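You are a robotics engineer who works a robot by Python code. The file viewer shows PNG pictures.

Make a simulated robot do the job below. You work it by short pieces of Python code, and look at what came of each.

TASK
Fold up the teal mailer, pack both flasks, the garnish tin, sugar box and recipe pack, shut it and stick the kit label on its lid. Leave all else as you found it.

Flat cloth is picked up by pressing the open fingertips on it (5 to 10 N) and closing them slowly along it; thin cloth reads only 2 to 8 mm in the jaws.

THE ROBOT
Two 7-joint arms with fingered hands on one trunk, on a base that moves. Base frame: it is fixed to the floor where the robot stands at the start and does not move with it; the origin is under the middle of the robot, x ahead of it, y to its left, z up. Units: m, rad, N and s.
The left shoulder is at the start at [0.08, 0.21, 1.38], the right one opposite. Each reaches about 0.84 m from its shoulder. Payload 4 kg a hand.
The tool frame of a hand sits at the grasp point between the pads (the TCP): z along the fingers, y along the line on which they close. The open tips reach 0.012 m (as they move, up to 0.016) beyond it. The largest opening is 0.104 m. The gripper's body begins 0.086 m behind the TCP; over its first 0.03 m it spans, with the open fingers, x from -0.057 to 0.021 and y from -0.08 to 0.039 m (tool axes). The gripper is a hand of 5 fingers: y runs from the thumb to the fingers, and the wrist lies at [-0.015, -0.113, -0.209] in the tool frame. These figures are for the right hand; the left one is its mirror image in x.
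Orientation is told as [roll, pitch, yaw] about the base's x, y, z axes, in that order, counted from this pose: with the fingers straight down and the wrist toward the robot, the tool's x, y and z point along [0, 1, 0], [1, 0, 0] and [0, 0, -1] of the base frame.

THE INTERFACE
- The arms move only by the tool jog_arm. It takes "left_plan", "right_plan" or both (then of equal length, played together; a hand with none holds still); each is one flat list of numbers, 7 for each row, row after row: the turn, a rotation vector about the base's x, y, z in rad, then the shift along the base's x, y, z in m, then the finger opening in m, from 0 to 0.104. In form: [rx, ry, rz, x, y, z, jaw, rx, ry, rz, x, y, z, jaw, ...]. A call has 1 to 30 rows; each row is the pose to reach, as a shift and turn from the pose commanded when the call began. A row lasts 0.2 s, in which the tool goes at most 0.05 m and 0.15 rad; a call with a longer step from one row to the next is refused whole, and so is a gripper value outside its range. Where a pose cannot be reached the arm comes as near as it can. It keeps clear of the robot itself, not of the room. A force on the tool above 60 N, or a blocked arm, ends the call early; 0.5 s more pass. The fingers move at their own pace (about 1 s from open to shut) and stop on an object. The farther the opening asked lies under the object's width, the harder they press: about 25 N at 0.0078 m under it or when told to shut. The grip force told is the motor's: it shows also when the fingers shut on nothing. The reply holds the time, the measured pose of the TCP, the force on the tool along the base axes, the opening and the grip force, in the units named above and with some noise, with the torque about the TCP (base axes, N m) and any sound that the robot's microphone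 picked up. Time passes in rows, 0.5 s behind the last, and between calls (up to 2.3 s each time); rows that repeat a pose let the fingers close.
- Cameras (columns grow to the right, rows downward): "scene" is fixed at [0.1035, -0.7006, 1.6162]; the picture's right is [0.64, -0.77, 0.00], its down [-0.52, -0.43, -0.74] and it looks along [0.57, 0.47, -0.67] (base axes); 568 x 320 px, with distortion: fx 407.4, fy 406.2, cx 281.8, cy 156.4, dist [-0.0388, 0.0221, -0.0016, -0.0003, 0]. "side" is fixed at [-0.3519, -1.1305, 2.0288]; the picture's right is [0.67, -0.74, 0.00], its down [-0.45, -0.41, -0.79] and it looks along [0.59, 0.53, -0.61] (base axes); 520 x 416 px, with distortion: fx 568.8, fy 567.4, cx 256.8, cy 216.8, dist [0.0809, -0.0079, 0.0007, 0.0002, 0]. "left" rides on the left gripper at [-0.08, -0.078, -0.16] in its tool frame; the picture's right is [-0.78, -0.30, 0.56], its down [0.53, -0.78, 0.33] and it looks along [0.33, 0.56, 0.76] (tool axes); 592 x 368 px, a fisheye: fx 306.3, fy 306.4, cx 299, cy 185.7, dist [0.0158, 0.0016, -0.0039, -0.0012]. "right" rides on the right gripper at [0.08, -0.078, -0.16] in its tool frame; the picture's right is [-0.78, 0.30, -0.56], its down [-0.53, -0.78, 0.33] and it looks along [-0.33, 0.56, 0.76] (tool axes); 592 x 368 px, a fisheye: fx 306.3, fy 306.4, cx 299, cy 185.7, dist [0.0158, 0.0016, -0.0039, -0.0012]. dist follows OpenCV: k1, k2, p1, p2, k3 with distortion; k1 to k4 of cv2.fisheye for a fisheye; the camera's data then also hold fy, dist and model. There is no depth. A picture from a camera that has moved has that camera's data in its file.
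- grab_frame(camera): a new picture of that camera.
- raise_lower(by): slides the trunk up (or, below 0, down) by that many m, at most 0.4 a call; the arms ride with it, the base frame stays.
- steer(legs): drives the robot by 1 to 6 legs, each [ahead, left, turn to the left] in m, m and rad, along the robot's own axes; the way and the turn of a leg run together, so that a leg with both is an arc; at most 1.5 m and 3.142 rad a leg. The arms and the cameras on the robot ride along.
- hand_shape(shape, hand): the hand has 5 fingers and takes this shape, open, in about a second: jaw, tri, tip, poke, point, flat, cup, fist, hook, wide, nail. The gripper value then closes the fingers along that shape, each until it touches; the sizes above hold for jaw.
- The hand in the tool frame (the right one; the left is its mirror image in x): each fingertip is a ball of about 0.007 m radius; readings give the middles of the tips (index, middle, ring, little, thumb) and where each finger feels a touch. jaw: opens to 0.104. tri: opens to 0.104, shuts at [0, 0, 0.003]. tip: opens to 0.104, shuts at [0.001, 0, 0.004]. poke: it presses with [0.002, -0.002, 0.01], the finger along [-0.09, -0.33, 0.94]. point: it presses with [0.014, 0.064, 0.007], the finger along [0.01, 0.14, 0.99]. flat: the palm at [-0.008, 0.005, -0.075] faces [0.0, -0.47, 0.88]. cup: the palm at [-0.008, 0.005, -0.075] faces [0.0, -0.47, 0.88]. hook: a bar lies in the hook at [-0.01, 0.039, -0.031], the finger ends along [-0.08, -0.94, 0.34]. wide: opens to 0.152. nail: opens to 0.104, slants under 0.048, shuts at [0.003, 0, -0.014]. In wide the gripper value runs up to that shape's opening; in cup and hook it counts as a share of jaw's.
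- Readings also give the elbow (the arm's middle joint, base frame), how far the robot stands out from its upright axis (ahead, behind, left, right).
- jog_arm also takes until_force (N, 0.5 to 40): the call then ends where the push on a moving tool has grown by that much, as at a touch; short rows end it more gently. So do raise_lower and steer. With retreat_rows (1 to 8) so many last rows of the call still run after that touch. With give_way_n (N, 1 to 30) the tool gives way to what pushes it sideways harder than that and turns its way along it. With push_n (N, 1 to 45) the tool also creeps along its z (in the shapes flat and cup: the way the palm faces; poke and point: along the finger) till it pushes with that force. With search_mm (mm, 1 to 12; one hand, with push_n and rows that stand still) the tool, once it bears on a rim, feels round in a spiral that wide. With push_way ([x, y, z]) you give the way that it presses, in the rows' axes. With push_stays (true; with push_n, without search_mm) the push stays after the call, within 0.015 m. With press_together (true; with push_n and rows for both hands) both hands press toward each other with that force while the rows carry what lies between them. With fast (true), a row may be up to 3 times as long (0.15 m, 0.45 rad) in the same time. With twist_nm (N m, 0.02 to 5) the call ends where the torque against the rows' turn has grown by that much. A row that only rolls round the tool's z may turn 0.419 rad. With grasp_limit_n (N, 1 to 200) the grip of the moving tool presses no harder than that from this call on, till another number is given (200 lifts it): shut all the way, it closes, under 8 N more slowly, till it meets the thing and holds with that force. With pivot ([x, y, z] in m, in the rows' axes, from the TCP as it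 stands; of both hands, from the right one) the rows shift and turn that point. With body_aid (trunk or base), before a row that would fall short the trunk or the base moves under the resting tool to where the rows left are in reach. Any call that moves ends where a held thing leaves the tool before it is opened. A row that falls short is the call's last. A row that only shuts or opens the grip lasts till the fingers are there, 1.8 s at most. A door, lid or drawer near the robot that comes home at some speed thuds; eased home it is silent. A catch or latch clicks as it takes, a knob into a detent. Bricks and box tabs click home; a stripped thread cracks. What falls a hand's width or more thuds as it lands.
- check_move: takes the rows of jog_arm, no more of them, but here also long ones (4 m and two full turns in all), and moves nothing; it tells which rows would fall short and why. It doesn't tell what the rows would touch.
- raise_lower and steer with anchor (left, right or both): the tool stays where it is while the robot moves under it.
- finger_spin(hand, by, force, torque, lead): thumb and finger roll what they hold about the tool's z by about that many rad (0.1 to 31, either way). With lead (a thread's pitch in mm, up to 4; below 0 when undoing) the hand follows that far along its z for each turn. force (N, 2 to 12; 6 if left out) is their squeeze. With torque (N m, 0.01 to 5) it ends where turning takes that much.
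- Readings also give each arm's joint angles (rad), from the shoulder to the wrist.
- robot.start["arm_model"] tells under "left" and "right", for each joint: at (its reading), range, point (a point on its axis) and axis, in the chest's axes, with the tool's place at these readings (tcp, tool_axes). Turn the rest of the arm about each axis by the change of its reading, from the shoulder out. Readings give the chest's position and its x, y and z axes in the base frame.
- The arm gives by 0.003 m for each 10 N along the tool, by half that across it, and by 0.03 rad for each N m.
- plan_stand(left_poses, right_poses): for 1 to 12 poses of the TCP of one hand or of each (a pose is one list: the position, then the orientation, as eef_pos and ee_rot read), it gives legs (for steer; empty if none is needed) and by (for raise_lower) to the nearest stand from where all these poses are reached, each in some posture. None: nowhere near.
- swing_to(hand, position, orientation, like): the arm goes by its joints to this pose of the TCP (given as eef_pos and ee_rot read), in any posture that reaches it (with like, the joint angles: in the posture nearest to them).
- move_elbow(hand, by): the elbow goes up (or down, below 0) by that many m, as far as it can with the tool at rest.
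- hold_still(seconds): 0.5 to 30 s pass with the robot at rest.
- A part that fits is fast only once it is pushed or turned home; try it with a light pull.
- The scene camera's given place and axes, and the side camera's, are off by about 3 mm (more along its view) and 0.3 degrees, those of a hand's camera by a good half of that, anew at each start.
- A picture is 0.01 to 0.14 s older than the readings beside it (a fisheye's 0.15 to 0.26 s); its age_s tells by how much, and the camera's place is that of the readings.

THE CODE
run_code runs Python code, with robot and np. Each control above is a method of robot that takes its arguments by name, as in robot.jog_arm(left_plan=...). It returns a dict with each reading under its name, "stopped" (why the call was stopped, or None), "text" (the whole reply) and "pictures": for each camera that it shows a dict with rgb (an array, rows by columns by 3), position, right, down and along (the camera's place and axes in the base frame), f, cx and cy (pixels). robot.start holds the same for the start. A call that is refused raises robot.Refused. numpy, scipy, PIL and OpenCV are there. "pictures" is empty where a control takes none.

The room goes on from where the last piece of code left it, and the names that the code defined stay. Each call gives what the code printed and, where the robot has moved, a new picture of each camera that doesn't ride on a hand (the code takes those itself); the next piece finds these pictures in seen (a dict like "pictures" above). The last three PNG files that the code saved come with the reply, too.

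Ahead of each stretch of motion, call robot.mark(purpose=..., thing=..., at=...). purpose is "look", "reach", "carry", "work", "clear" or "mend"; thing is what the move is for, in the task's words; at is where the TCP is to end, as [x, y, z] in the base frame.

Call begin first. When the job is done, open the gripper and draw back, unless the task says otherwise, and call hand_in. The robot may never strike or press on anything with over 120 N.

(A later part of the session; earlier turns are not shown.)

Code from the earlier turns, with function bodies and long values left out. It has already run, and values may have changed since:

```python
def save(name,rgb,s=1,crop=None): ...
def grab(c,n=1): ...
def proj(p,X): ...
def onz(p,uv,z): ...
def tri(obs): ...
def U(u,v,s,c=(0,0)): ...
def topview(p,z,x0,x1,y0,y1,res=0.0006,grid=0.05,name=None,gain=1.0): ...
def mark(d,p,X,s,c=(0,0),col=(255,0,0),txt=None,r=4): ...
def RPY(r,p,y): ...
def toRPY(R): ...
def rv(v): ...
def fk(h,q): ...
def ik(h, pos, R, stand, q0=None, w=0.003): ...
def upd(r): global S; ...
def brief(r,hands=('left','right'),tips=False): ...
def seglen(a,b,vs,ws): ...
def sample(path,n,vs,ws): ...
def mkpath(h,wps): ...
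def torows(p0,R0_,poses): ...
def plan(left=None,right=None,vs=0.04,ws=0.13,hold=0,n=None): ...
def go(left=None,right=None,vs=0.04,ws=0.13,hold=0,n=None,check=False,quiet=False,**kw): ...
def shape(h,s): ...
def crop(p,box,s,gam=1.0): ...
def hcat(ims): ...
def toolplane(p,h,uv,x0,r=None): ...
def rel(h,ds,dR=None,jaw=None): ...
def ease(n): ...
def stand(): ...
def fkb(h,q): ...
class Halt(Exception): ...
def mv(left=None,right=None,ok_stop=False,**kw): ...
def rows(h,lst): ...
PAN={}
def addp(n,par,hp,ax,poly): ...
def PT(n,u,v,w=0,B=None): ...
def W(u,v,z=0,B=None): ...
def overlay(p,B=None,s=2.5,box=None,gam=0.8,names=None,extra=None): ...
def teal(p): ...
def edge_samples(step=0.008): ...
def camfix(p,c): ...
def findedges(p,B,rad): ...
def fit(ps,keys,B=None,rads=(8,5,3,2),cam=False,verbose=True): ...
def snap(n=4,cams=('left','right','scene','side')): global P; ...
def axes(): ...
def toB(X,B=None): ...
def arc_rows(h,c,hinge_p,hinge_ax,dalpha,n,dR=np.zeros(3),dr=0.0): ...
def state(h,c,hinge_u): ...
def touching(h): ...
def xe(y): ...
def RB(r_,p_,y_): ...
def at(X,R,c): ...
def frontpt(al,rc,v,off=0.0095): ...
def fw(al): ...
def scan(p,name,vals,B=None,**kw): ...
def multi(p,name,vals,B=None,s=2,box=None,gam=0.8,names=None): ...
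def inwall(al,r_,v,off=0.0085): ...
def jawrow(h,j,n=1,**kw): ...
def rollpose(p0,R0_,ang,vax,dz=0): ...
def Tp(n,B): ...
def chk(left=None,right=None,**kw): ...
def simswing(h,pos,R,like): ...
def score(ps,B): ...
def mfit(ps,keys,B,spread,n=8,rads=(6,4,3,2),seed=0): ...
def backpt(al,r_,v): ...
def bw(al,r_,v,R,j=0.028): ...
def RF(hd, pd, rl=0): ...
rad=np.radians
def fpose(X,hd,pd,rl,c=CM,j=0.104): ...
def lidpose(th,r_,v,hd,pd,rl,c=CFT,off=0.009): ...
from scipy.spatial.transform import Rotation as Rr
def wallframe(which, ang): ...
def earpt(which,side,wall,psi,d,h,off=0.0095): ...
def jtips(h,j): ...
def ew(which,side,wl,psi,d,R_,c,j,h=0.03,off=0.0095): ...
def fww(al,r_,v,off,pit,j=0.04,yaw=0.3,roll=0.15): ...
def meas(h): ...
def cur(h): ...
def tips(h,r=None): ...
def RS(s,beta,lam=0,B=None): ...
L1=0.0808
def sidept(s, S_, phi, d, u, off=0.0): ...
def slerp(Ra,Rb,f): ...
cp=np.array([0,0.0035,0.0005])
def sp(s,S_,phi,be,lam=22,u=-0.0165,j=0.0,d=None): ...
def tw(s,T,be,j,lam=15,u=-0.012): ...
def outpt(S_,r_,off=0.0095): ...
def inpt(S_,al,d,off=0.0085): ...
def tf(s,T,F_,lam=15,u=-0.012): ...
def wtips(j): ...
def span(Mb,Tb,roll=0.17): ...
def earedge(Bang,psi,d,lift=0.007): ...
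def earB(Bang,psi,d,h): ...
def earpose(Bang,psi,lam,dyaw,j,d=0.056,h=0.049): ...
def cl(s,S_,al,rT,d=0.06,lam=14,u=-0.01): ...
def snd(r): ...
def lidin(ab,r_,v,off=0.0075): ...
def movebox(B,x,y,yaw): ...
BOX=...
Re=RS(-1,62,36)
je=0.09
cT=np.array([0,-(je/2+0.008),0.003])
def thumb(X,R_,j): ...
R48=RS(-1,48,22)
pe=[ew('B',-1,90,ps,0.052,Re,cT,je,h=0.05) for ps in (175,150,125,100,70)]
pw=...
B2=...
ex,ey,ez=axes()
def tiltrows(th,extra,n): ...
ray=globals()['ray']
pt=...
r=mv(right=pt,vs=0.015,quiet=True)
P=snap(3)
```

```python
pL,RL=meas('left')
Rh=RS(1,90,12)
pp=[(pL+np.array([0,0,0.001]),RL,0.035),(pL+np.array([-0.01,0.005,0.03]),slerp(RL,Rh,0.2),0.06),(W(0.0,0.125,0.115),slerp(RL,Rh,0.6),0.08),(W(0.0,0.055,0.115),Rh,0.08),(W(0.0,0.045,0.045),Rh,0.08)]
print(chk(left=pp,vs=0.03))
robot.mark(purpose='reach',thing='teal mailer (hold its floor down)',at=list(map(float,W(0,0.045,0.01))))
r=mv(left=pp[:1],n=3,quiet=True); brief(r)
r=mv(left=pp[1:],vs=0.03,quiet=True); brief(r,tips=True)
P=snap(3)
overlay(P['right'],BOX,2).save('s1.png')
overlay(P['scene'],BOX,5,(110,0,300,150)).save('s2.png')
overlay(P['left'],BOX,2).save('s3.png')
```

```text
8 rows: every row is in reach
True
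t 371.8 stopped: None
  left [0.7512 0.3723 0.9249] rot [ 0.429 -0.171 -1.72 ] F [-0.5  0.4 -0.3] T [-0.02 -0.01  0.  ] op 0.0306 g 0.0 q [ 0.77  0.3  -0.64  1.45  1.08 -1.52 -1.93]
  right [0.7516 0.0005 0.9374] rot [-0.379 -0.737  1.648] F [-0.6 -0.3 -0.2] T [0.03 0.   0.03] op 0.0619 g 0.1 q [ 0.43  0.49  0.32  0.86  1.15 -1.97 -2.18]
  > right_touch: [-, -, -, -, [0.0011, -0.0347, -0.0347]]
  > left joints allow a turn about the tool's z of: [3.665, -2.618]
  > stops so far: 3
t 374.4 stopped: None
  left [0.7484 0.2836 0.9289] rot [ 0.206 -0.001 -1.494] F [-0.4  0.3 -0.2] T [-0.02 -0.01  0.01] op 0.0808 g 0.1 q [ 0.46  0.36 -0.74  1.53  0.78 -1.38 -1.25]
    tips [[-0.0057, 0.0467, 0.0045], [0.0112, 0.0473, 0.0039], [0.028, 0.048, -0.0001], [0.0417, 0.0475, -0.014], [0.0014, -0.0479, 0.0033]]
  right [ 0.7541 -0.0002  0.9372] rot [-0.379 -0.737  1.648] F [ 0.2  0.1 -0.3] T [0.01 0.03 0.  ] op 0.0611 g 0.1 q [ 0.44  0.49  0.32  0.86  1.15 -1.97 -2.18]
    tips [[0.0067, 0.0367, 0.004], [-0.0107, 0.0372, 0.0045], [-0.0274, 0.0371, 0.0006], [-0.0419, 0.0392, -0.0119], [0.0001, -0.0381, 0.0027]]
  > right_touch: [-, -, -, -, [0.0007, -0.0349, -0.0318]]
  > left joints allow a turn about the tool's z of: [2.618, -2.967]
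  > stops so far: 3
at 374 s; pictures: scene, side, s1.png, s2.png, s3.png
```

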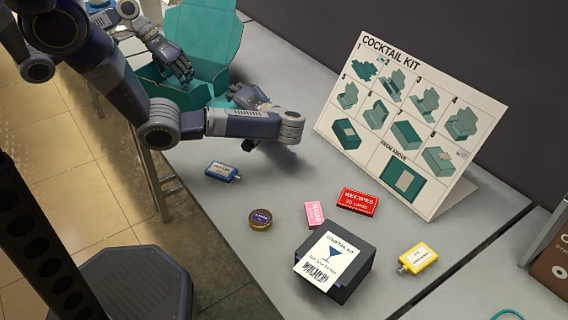

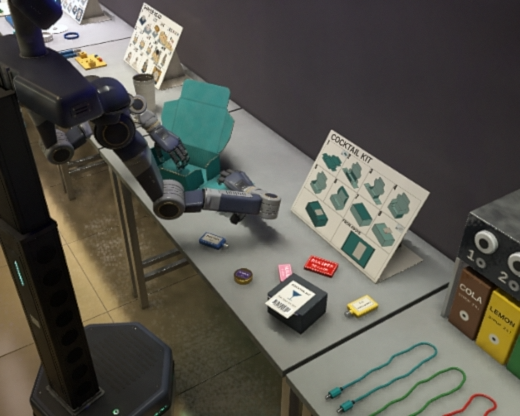

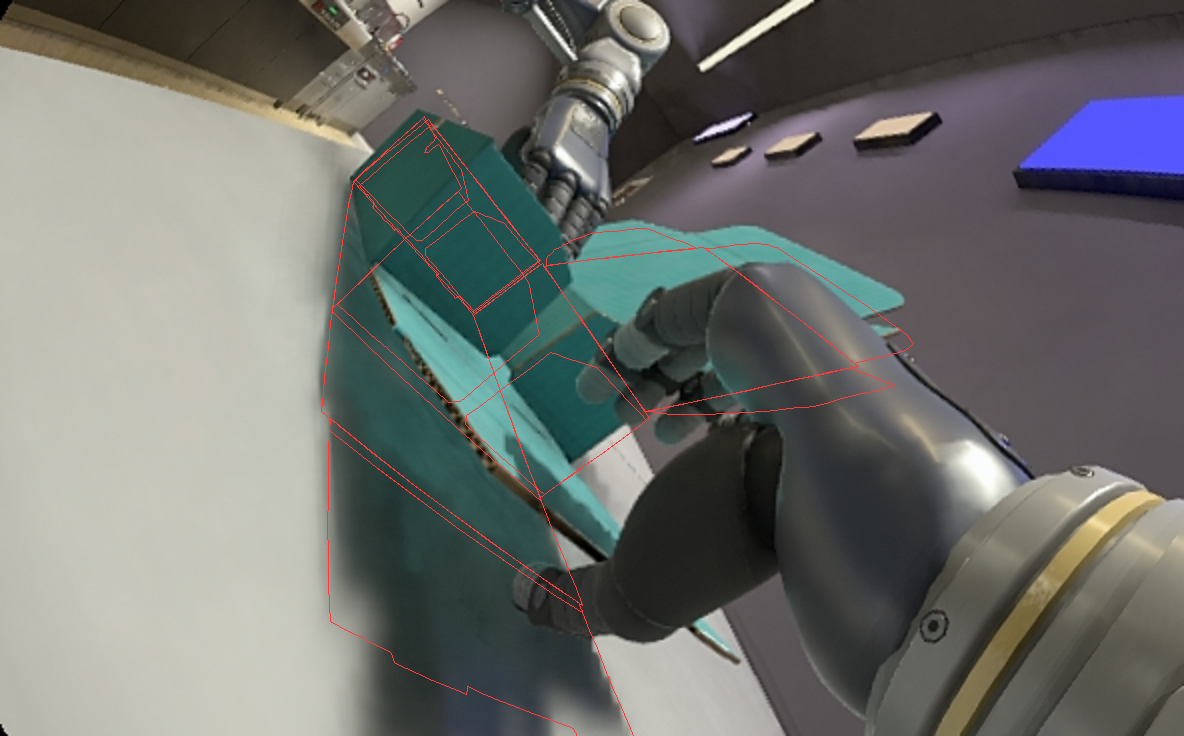

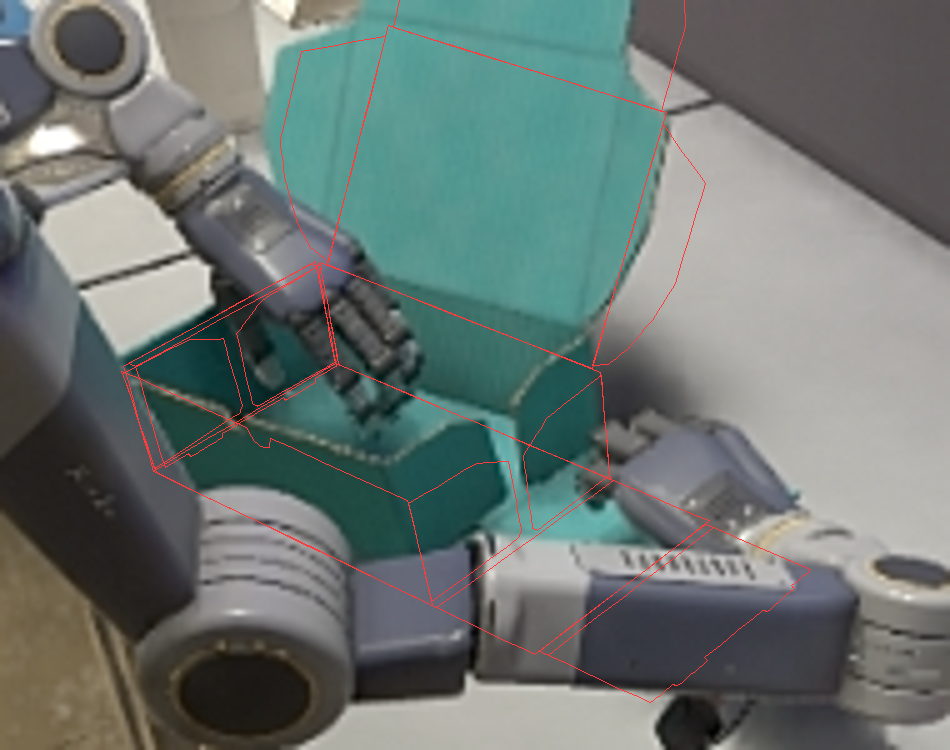

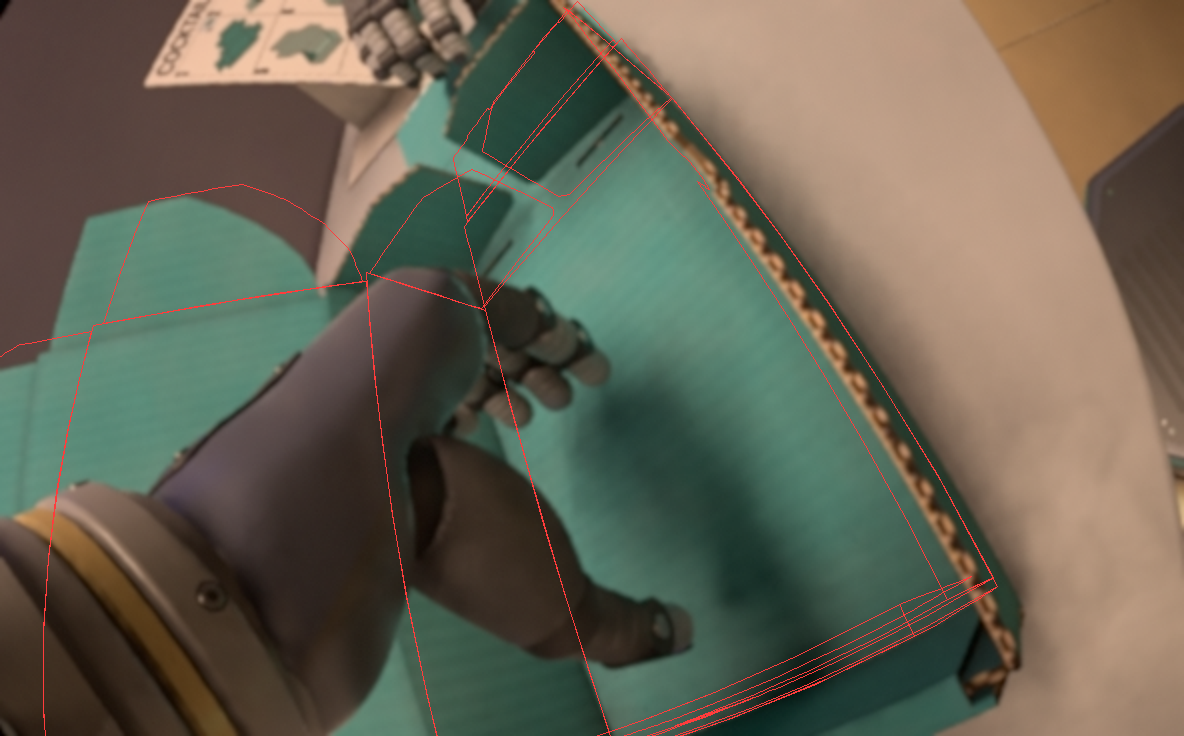

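```python
robot.mark(purpose='work',thing='teal mailer (hold its floor down)',at=list(map(float,W(0,0.045,0.01))))
r=mv(left=[(W(0.0,0.043,0.013),Rh,0.08)],vs=0.011,quiet=True); brief(r)
r=jawrow('left',0.08,n=5,push_n=30,push_way=[0,0,-1],push_stays=True); brief(r,('right',),tips=True)
P=snap(3)
B2=mfit([P['right'],P['scene']],['x','y','yaw','F','B','Lid','EBR','EFR','SR','MR','IR'],dict(BOX,SR=14,MR=7,IR=7),{'x':0.003,'y':0.003,'yaw':0.02,'SR':4,'MR':4,'IR':4},n=5)
overlay(P['right'],B2,2).save('s1.png')
overlay(P['scene'],B2,5,(110,0,300,150)).save('s2.png')
overlay(P['left'],B2,2).save('s3.png')
```

```text
t 375.5 stopped: None
  left [0.7494 0.2831 0.8955] rot [ 0.211  0.003 -1.485] F [-1.4  0.1  2.9] T [-0.16  0.02 -0.04] op 0.0807 g 0.0 q [ 0.46  0.32 -0.74  1.46  0.76 -1.29 -1.32]
  right [ 0.7537 -0.0002  0.9372] rot [-0.379 -0.737  1.65 ] F [ 0.5 -1.2 -0.8] T [ 0.01 -0.02  0.04] op 0.062 g 0.1 q [ 0.44  0.49  0.32  0.86  1.15 -1.97 -2.18]
  > left_touch: [[-0.01, 0.051, 0.0106], -, -, -, -]
  > right_touch: [-, -, -, -, [0.0031, -0.0373, -0.0224]]
  > left joints allow a turn about the tool's z of: [2.618, -4.189]
  > stops so far: 3
t 377.0 stopped: None
  left [0.7498 0.2828 0.895 ] rot [ 0.219 -0.015 -1.485] F [-4.9  1.8 30.3] T [-0.2   0.16 -0.03] op 0.0766 g 0.1 q [ 0.46  0.32 -0.74  1.44  0.78 -1.27 -1.34]
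  > left_mean force: [-4.61, 2.05, 23.66]
  > left_still pressing with: 30
  > left_touch: [[-0.0105, 0.0503, 0.0097], -, -, -, [-0.0024, -0.0533, 0.01]]
  > right_mean force: [0.69, -0.53, -0.62]
  > right_touch: [-, -, -, -, [0.0017, -0.0358, -0.0231]]
  > left joints allow a turn about the tool's z of: [2.618, -3.84]
  > stops so far: 3
t 377.0 stopped: None
  right [0.7514 0.0008 0.9376] rot [-0.382 -0.737  1.65 ] F [ 1.3 -0.3 -0.8] T [ 0.05 -0.01  0.05] op 0.0607 g 0.2 q [ 0.44  0.49  0.32  0.85  1.14 -1.96 -2.19]
    tips [[0.0067, 0.0367, 0.004], [-0.0107, 0.0372, 0.0045], [-0.0274, 0.0371, 0.0006], [-0.0419, 0.0392, -0.0119], [0.0005, -0.0378, 0.0033]]
  > left_mean force: [-4.61, 2.05, 23.66]
  > left_still pressing with: 30
  > left_touch: [[-0.0105, 0.0503, 0.0097], -, -, -, [-0.0024, -0.0533, 0.01]]
  > right_mean force: [0.69, -0.53, -0.62]
  > right_touch: [-, -, -, -, [0.0017, -0.0358, -0.0231]]
  > left joints allow a turn about the tool's z of: [2.618, -3.84]
  > stops so far: 3
342 {'x': 0.7486, 'y': 0.2409, 'yaw': 0.0769, 'F': 86.1263, 'B': 84.73, 'Lid': -24.7161, 'EBR': 81.7738, 'EFR': 88.8269, 'SR': 23.3381, 'MR': -10.3401, 'IR': 18.3484}
at 377 s; pictures: scene, side, s1.png, s2.png, s3.png
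```

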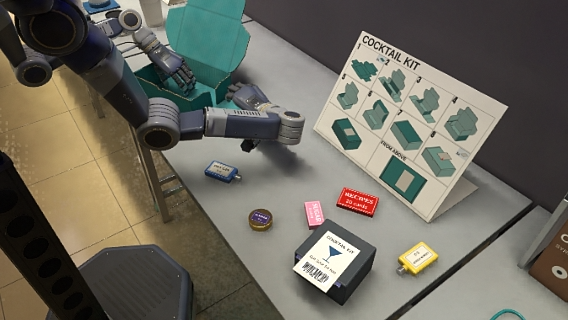

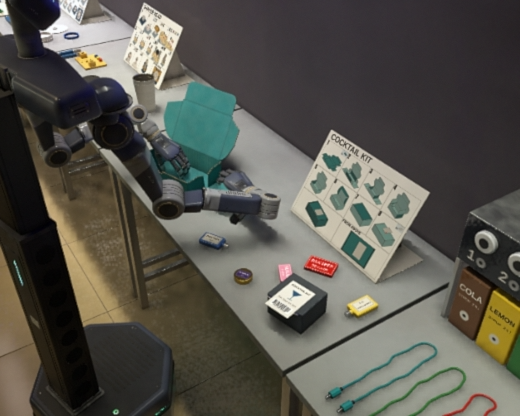

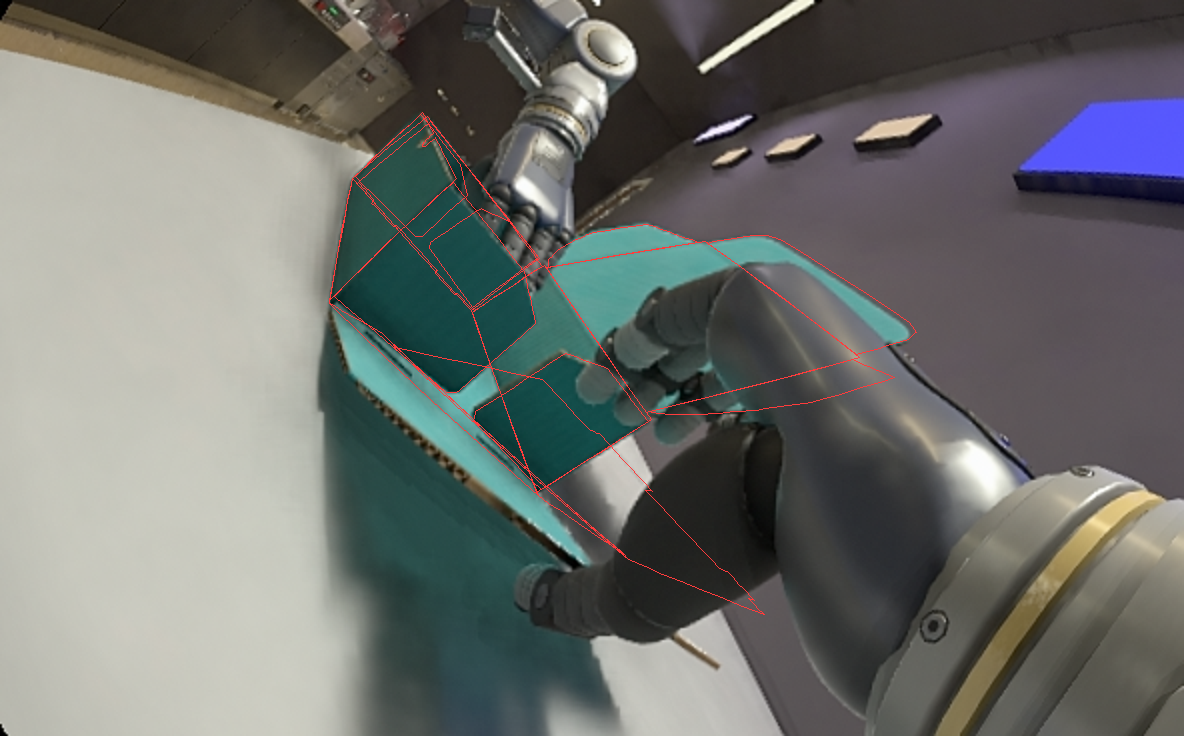

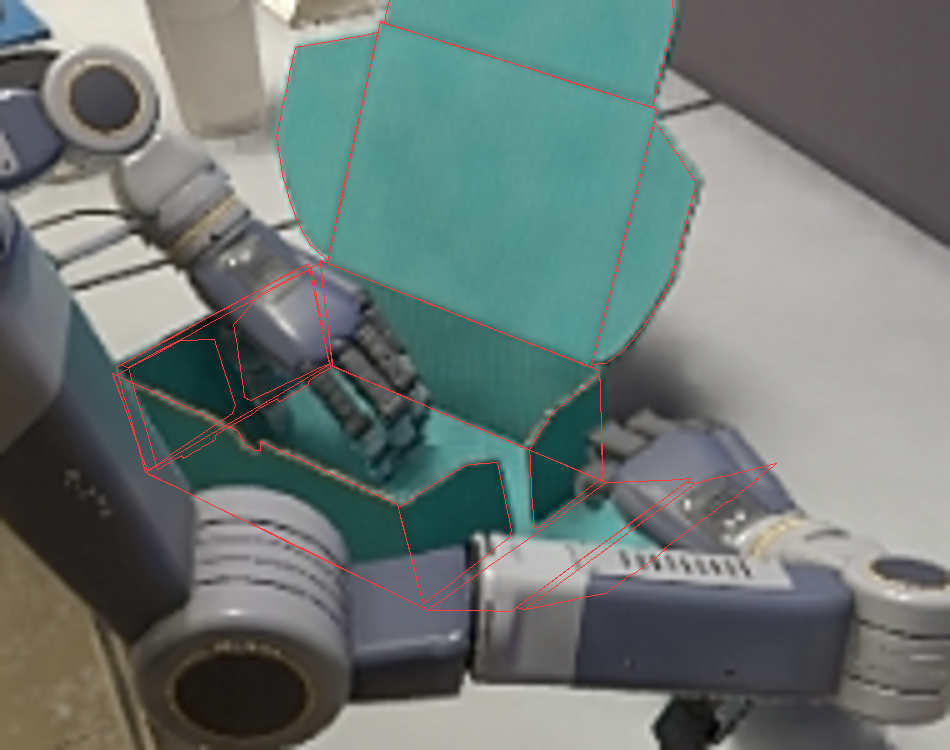

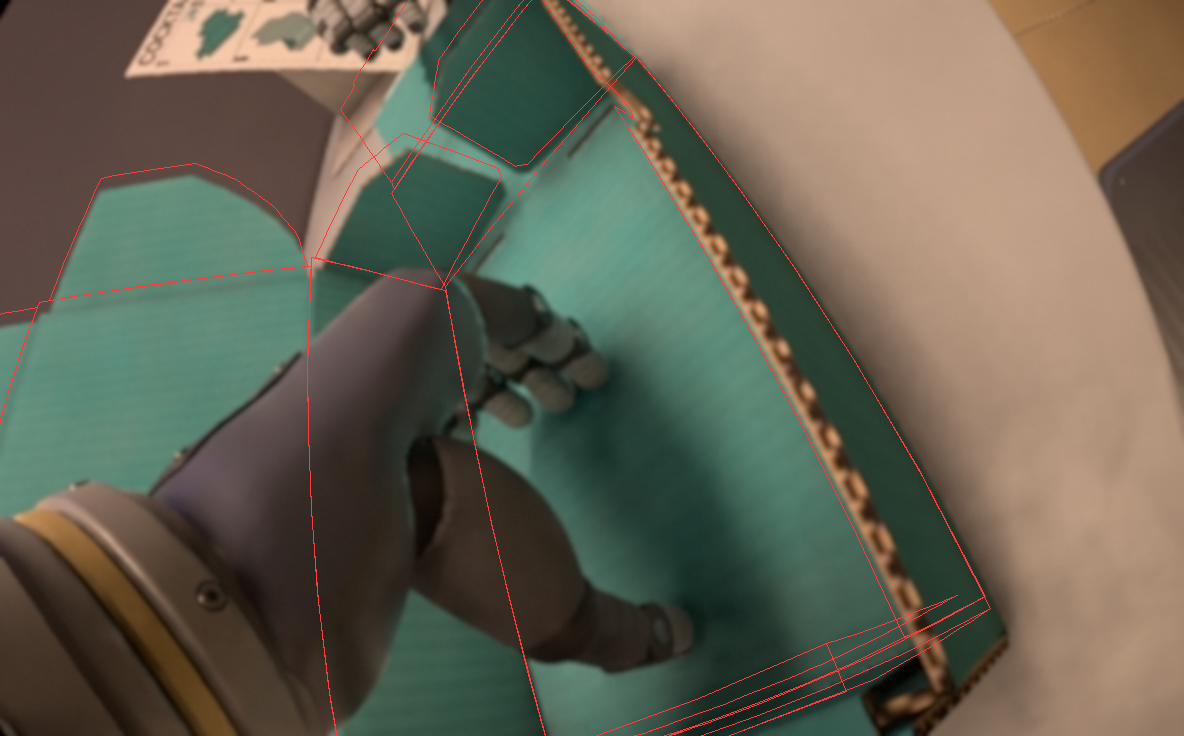

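```python
BOX.update(x=0.750,y=0.2405,yaw=0.078,B=86,Lid=-26,F=86.5,EBR=84,EFR=88)
ex,ey,ez=axes()
def onu(p,uv,u_):
    d=ray(p,[uv])[0]; o=p['position']; t=(u_-toB(o)[0])/(d@ex); return toB(o+t*d)
print(onu(P['right'],(172.5,186),-0.078),onu(P['right'],(359.5,333),0.078),onu(P['right'],(165.5,150),-0.0805))
print([np.round(toB(t),4) for t in tips('right')])
B2=mfit([P['right'],P['left']],['SR','MR','IR'],dict(BOX,SR=10,MR=6,IR=6),{'SR':2,'MR':2,'IR':2},n=4)
overlay(P['right'],B2,3,(100,80,450,368)).save('s1.png')
print(PAN['IR'][3],PAN['MR'][3],PAN['SR'][3])
```

```text
[-0.078  -0.1906  0.0093] [ 0.078  -0.2726  0.0447] [-0.0805 -0.1179 -0.0007]
[array([-0.022 , -0.2077,  0.0747]), array([-0.0057, -0.2114,  0.0795]), array([ 0.0083, -0.2181,  0.0867]), array([ 0.0171, -0.2279,  0.1007]), array([-0.0165, -0.2649,  0.0268])]
202 {'SR': 12.4342, 'MR': 66.9615, 'IR': -63.8771}
[[-0.0765 -0.2095  0.    ]
 [ 0.0765 -0.2095  0.    ]
 [ 0.0755 -0.2845  0.    ]
 [ 0.056  -0.2845  0.    ]
 [ 0.055  -0.2875  0.    ]
 [ 0.028  -0.2875  0.    ]
 [ 0.027  -0.2845  0.    ]
 [-0.027  -0.2845  0.    ]
 [-0.028  -0.2875  0.    ]
 [-0.055  -0.2875  0.    ]
 [-0.056  -0.2845  0.    ]
 [-0.0755 -0.2845  0.    ]] [[-0.0765 -0.203   0.    ]
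 [ 0.0765 -0.203   0.    ]
 [ 0.0765 -0.2095  0.    ]
 [-0.0765 -0.2095  0.    ]] [[-0.0805 -0.1255  0.    ]
 [ 0.0805 -0.1255  0.    ]
 [ 0.0805 -0.203   0.    ]
 [-0.0805 -0.203   0.    ]]
at 377 s; pictures: s1.png
```

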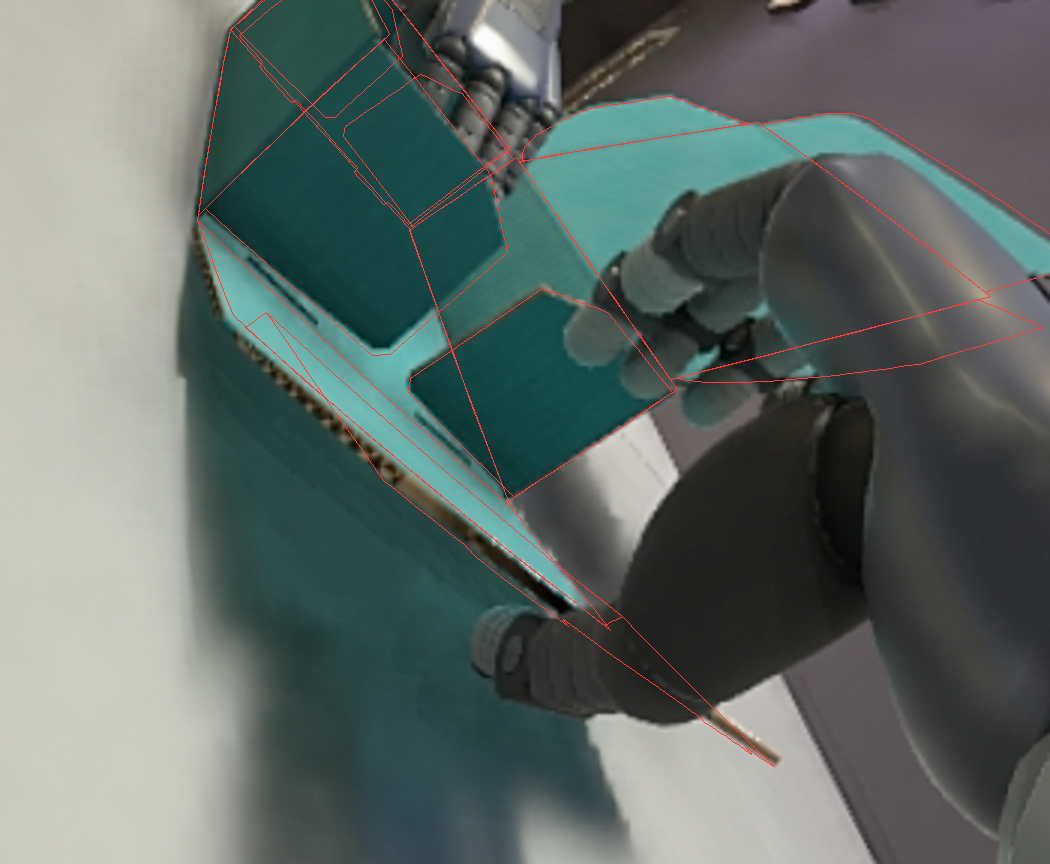

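```python
R49=RS(-1,49,22)
p1=[thumb(sidept(-1,12,15,0.060,-0.0165,0.0095),R49,0.04),thumb(sidept(-1,15,16,0.059,-0.0165,0.0095),R49,0.02)]
p2=[sp(-1,16,16,49)]
fold1=[sp(-1,*a) for a in ((15,30,56),(12,50,67),(11,70,80),(10,95,96),(10,115,108),(10,132,118))]
print(chk(right=p1+p2+fold1,vs=0.02))
robot.mark(purpose='work',thing='teal mailer (pinch the right inner wall)',at=list(map(float,p2[-1][0])))
r=mv(right=p1+p2,n=6,hold=3,quiet=True,grasp_limit_n=20); brief(r,tips=True)
P=snap(3)
overlay(P['right'],dict(BOX,SR=16,MR=8,IR=8),2).save('s1.png')
overlay(P['scene'],dict(BOX,SR=16,MR=8,IR=8),5,(110,0,300,150)).save('s2.png')
```

```text
11 rows: every row is in reach
True
t 379.4 stopped: None
  left [0.7493 0.2825 0.895 ] rot [ 0.219 -0.016 -1.485] F [-3.9  0.9 29. ] T [-0.13  0.17  0.05] op 0.077 g 1.4 q [ 0.46  0.32 -0.74  1.44  0.78 -1.27 -1.34]
    tips [[-0.0052, 0.0461, 0.0045], [0.0117, 0.0463, 0.004], [0.028, 0.048, -0.0001], [0.0417, 0.0475, -0.014], [0.0004, -0.0486, 0.0026]]
  right [ 0.7538 -0.0181  0.9358] rot [-0.381 -0.716  1.642] F [-1.5 -1.2 -0.2] T [0.06 0.03 0.02] op 0.0073 g 20.0 q [ 0.48  0.53  0.31  0.8   1.11 -1.97 -2.22]
    tips [[0.0059, 0.0074, 0.0034], [-0.0119, 0.0061, 0.0026], [-0.0283, 0.004, 0.0014], [-0.0431, 0.0048, -0.0112], [0.002, -0.0081, -0.0005]]
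  > left_mean force: [-5.13, 2.7, 29.42]
  > left_still pressing with: 30
  > left_touch: [[-0.009, 0.0508, 0.0109], -, -, -, [-0.0037, -0.0557, 0.0103]]
  > right_mean force: [-0.53, -1.1, 0.13]
  > right_touch: [[0.006, 0.0022, 0.0033], [-0.0107, -0.0002, 0.004], [-0.0268, -0.0023, 0.0023], -, [0.0004, -0.0029, -0.0015]]
  > right joints allow a turn about the tool's z of: [3.84, -1.047]
  > stops so far: 3
at 379 s; pictures: scene, side, s1.png, s2.png
```

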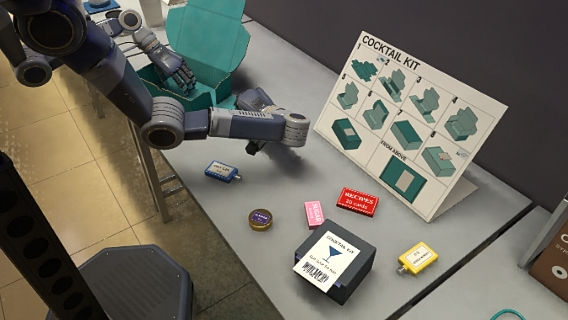

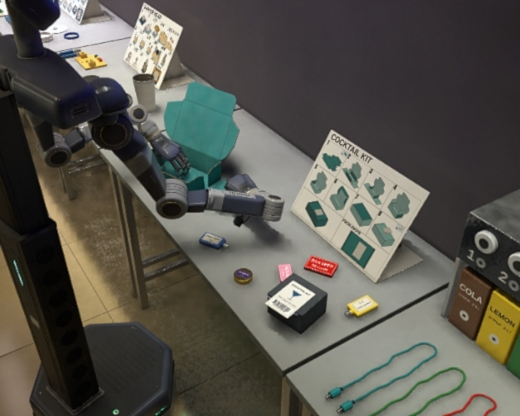

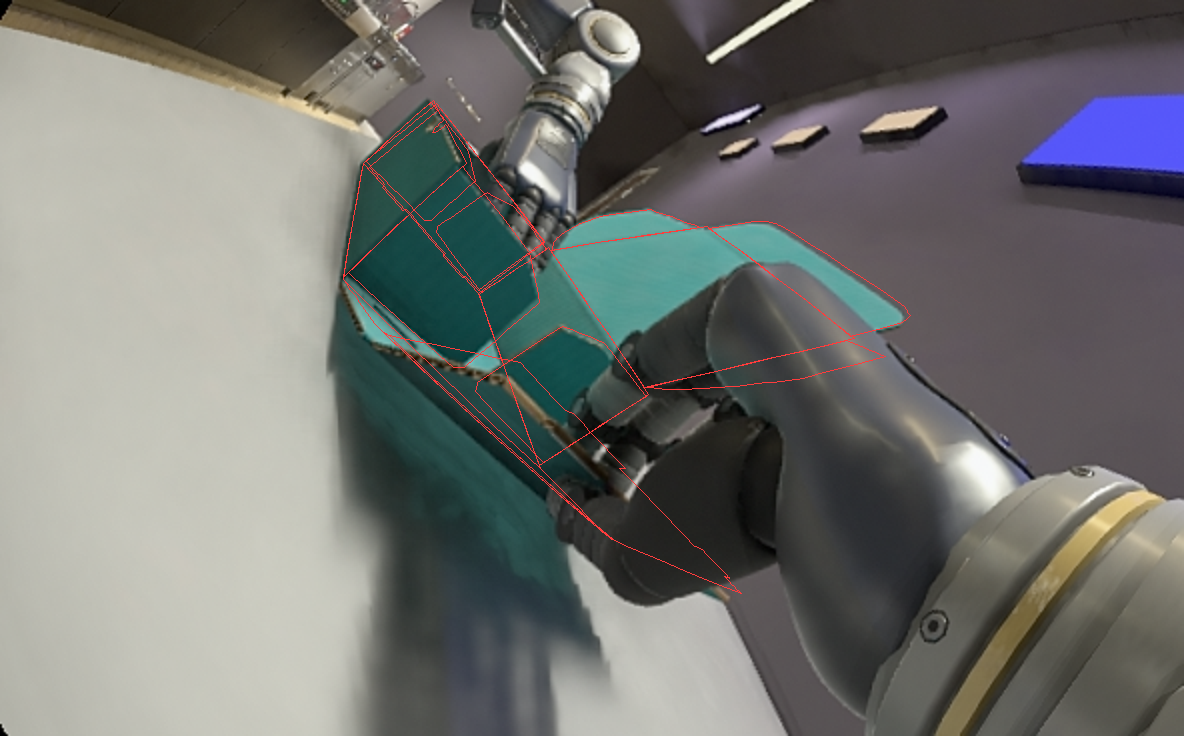

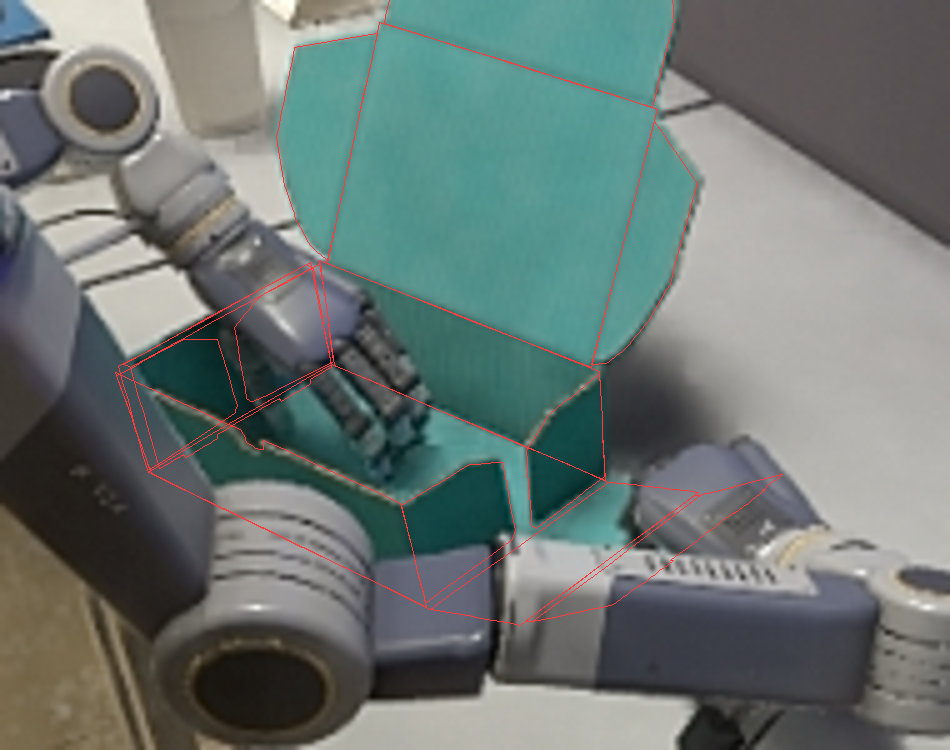

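```python
a=onu(P['right'],(186,172.5),-0.0805); b=onu(P['right'],(253.5,189),-0.0755); c=onu(P['right'],(364,299),0.0755); o_=onu(P['right'],(171.5,139),-0.0805)
print(a,b,c,o_)
p,R_=meas('right'); pc=toB(p+R_@cp); print('pinch',pc)
B2=mfit([P['right']],['SR','MR','IR'],dict(BOX,SR=11,MR=12,IR=12),{'SR':2,'MR':2,'IR':2},n=4)
overlay(P['right'],B2,3,(100,80,450,368)).save('s1.png')
Ss=B2['SR']; st=np.array([-(0.1255+L1*np.cos(rad(Ss))),L1*np.sin(rad(Ss))-0.0013]); print('d',np.linalg.norm(pc[1:]-st))
```

```text
[-0.0805 -0.213   0.0199] [-0.0755 -0.2718  0.0593] [ 0.0755 -0.268   0.0582] [-0.0805 -0.1238 -0.0002]
pinch [-0.0162 -0.2552  0.0547]
148 {'SR': 14.7587, 'MR': -3.0428, 'IR': 13.2809}
d 0.06255543633799218
at 379 s; pictures: s1.png
```

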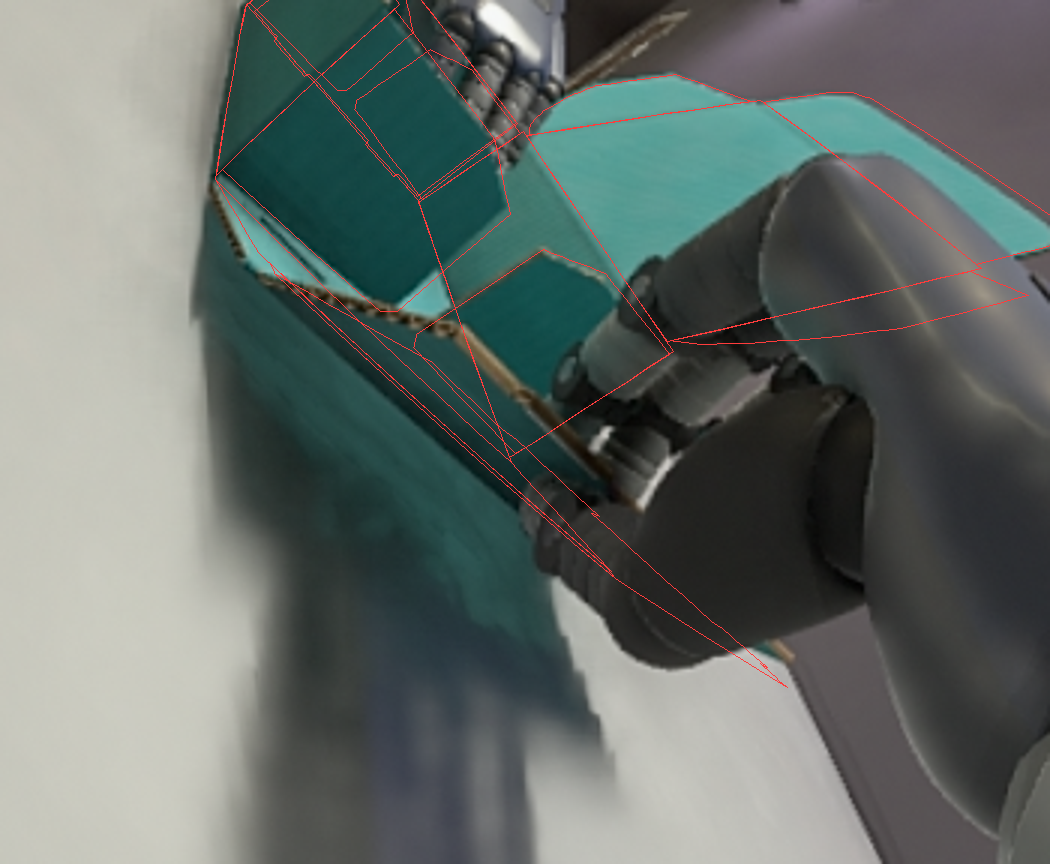

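```python
dP=0.061
fold1=[sp(-1,*a) for a in ((14,30,56),(12,50,67),(11,70,80),(10,95,96),(10,115,108),(10,132,118))]
robot.mark(purpose='work',thing='teal mailer (crease the right side wall)',at=list(map(float,fold1[-1][0])))
r=mv(right=fold1[:4],vs=0.016,ws=0.11,quiet=True); brief(r); 
P=snap(3)
overlay(P['right'],dict(BOX,SR=10,MR=47,IR=48),2).save('s1.png')
overlay(P['scene'],dict(BOX,SR=10,MR=47,IR=48),5,(110,0,300,150)).save('s2.png')
```

```text
t 381.5 stopped: None
  left [0.7492 0.2816 0.8945] rot [ 0.22  -0.014 -1.486] F [-4.5  1.3 31.1] T [-0.2   0.13 -0.01] op 0.0784 g 0.3 q [ 0.46  0.32 -0.74  1.44  0.78 -1.27 -1.34]
  right [0.7471 0.0488 0.955 ] rot [-0.391  0.112  1.654] F [-1.1 -3.3  0.6] T [-0.05 -0.02  0.12] op 0.0018 g 19.9 q [ 0.15  0.27  0.04  1.66  0.61 -1.7  -1.84]
  > left_still pressing with: 30
  > left_touch: [[-0.0089, 0.0501, 0.01], -, -, -, [-0.0033, -0.0556, 0.0097]]
  > right_touch: [[0.0053, -0.0002, 0.0039], [-0.0109, 0.0009, 0.003], [-0.0277, -0.0002, 0.0011], -, [0.0014, -0.0023, 0.0012]]
  > right joints allow a turn about the tool's z of: [3.491, -3.316]
  > stops so far: 3
at 382 s; pictures: scene, side, s1.png, s2.png
```

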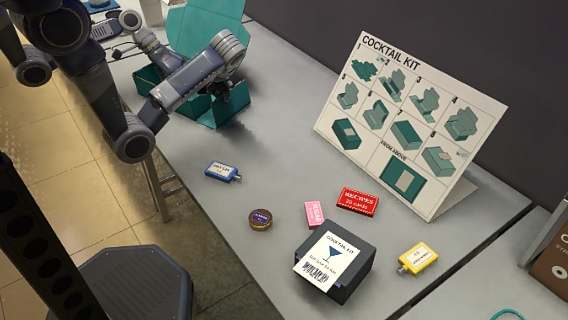

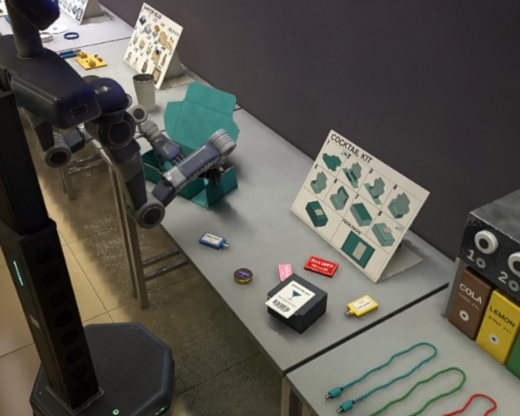

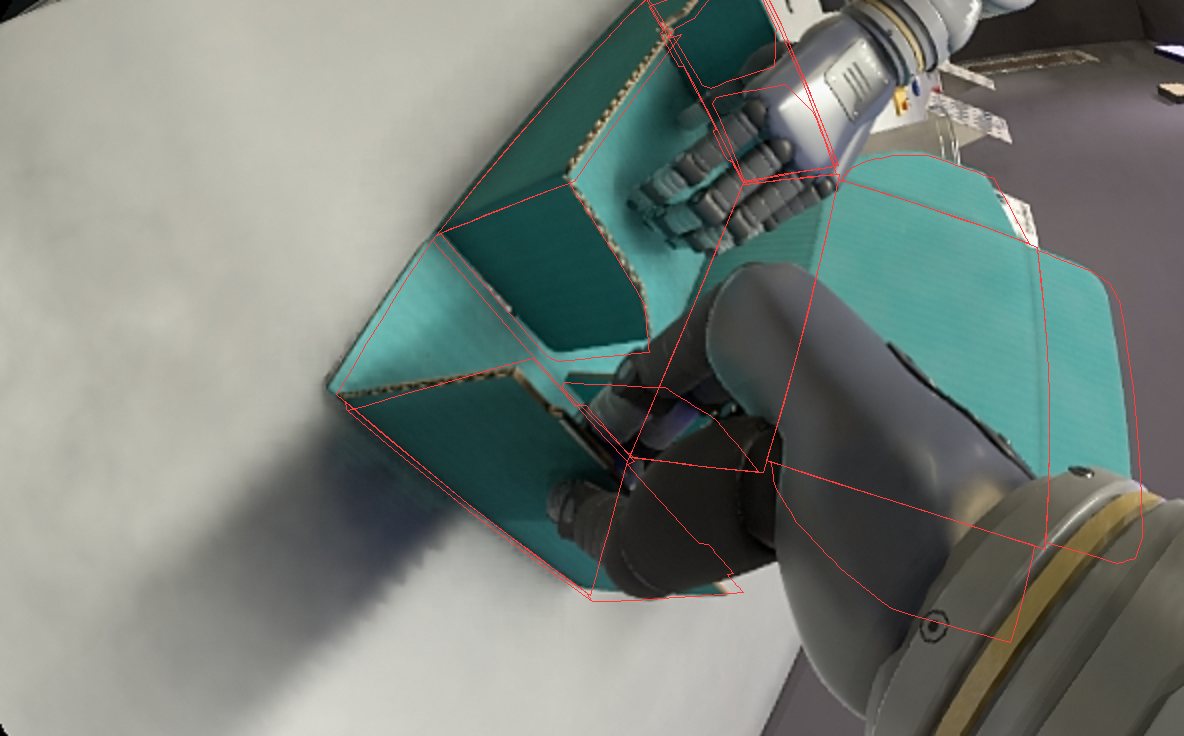

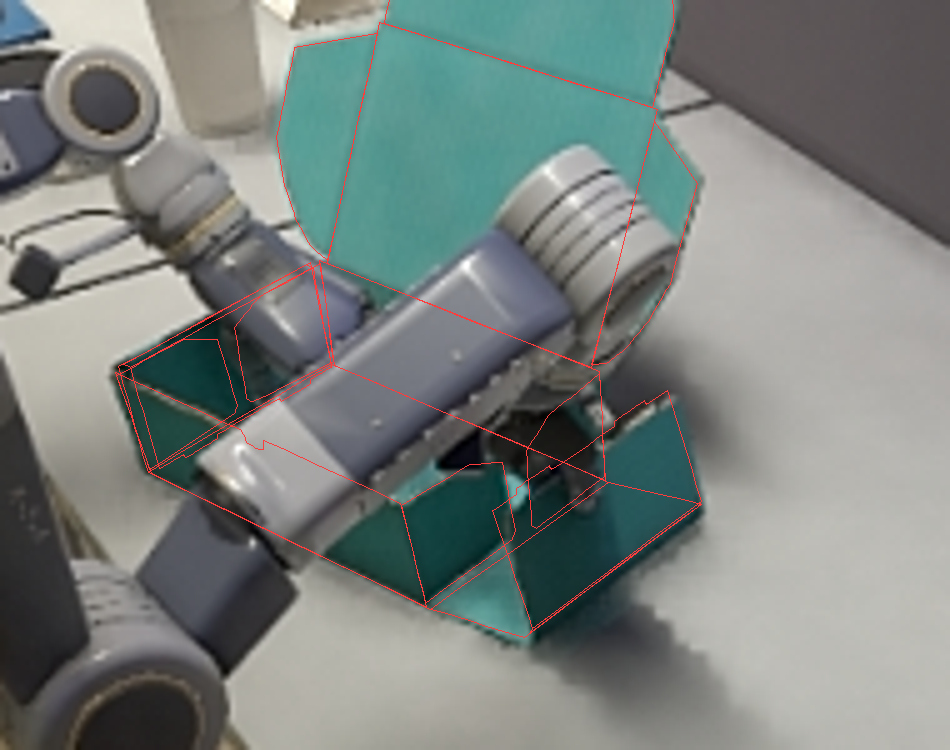

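```python
dP=0.0625
f2=[sp(-1,*a) for a in ((10,115,108),(10,133,118))]
f3=[sp(-1,*a) for a in ((12,108,105),(22,88,100),(38,74,102))]
f4=[sp(-1,*a) for a in ((55,66,108),(72,62,115))]
print(chk(right=f2+f3+f4,vs=0.016,ws=0.11))
r=mv(right=f2,vs=0.014,ws=0.11,quiet=True); brief(r)
Pa=grab('right',2); 
P=snap(2); overlay(P['right'],dict(BOX,SR=10,MR=66,IR=66),2).save('s3.png')
r=mv(right=f3,vs=0.016,ws=0.11,quiet=True); brief(r)
P=snap(3)
overlay(P['right'],dict(BOX,SR=38,MR=37,IR=37),2).save('s1.png')
overlay(P['left'],dict(BOX,SR=38,MR=37,IR=37),2).save('s2.png')
```

```text
12 rows: every row is in reach
True
t 382.8 stopped: None
  left [0.7489 0.2817 0.8944] rot [ 0.222 -0.014 -1.484] F [-5.5  1.6 29.8] T [-0.2   0.15 -0.01] op 0.0785 g 0.8 q [ 0.46  0.32 -0.74  1.44  0.78 -1.27 -1.34]
  right [0.745  0.0807 0.9354] rot [-0.378  0.482  1.651] F [-4.6 -2.   3.1] T [-0.03  0.09  0.09] op 0.0018 g 20.2 q [-0.03  0.25 -0.16  1.68  0.19 -1.6  -1.62]
  > left_still pressing with: 30
  > left_touch: [[-0.0086, 0.0503, 0.0098], -, -, -, [-0.0024, -0.0546, 0.0102]]
  > right_touch: [[0.0048, -0.0013, 0.0027], [-0.0114, 0.0004, 0.0022], [-0.0295, 0.0018, 0.0017], -, [0.0002, -0.0026, 0.0021]]
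  > right joints allow a turn about the tool's z of: [4.363, -0.873]
  > stops so far: 3
t 384.3 stopped: None
  left [0.7492 0.2818 0.8944] rot [ 0.22  -0.014 -1.486] F [-4.6  1.4 30.6] T [-0.12  0.15  0.03] op 0.0785 g 0.6 q [ 0.46  0.32 -0.74  1.44  0.78 -1.27 -1.33]
  right [0.7455 0.0711 0.9907] rot [-0.382  0.215  1.647] F [-3.  -1.6 -2. ] T [0.   0.   0.11] op 0.0025 g 20.0 q [ 0.08  0.32 -0.03  1.76  0.5  -1.77 -1.67]
  > left_still pressing with: 30
  > left_touch: [[-0.0089, 0.0497, 0.0107], -, -, -, [-0.0024, -0.0547, 0.0098]]
  > right_touch: [[0.0069, 0.0001, 0.0023], [-0.0098, -0.0003, 0.0022], [-0.0298, 0.0004, 0.0016], -, [0.0026, -0.0028, 0.001]]
  > right joints allow a turn about the tool's z of: [5.236, -3.142]
  > stops so far: 3
at 384 s; pictures: scene, side, s3.png, s1.png, s2.png
```

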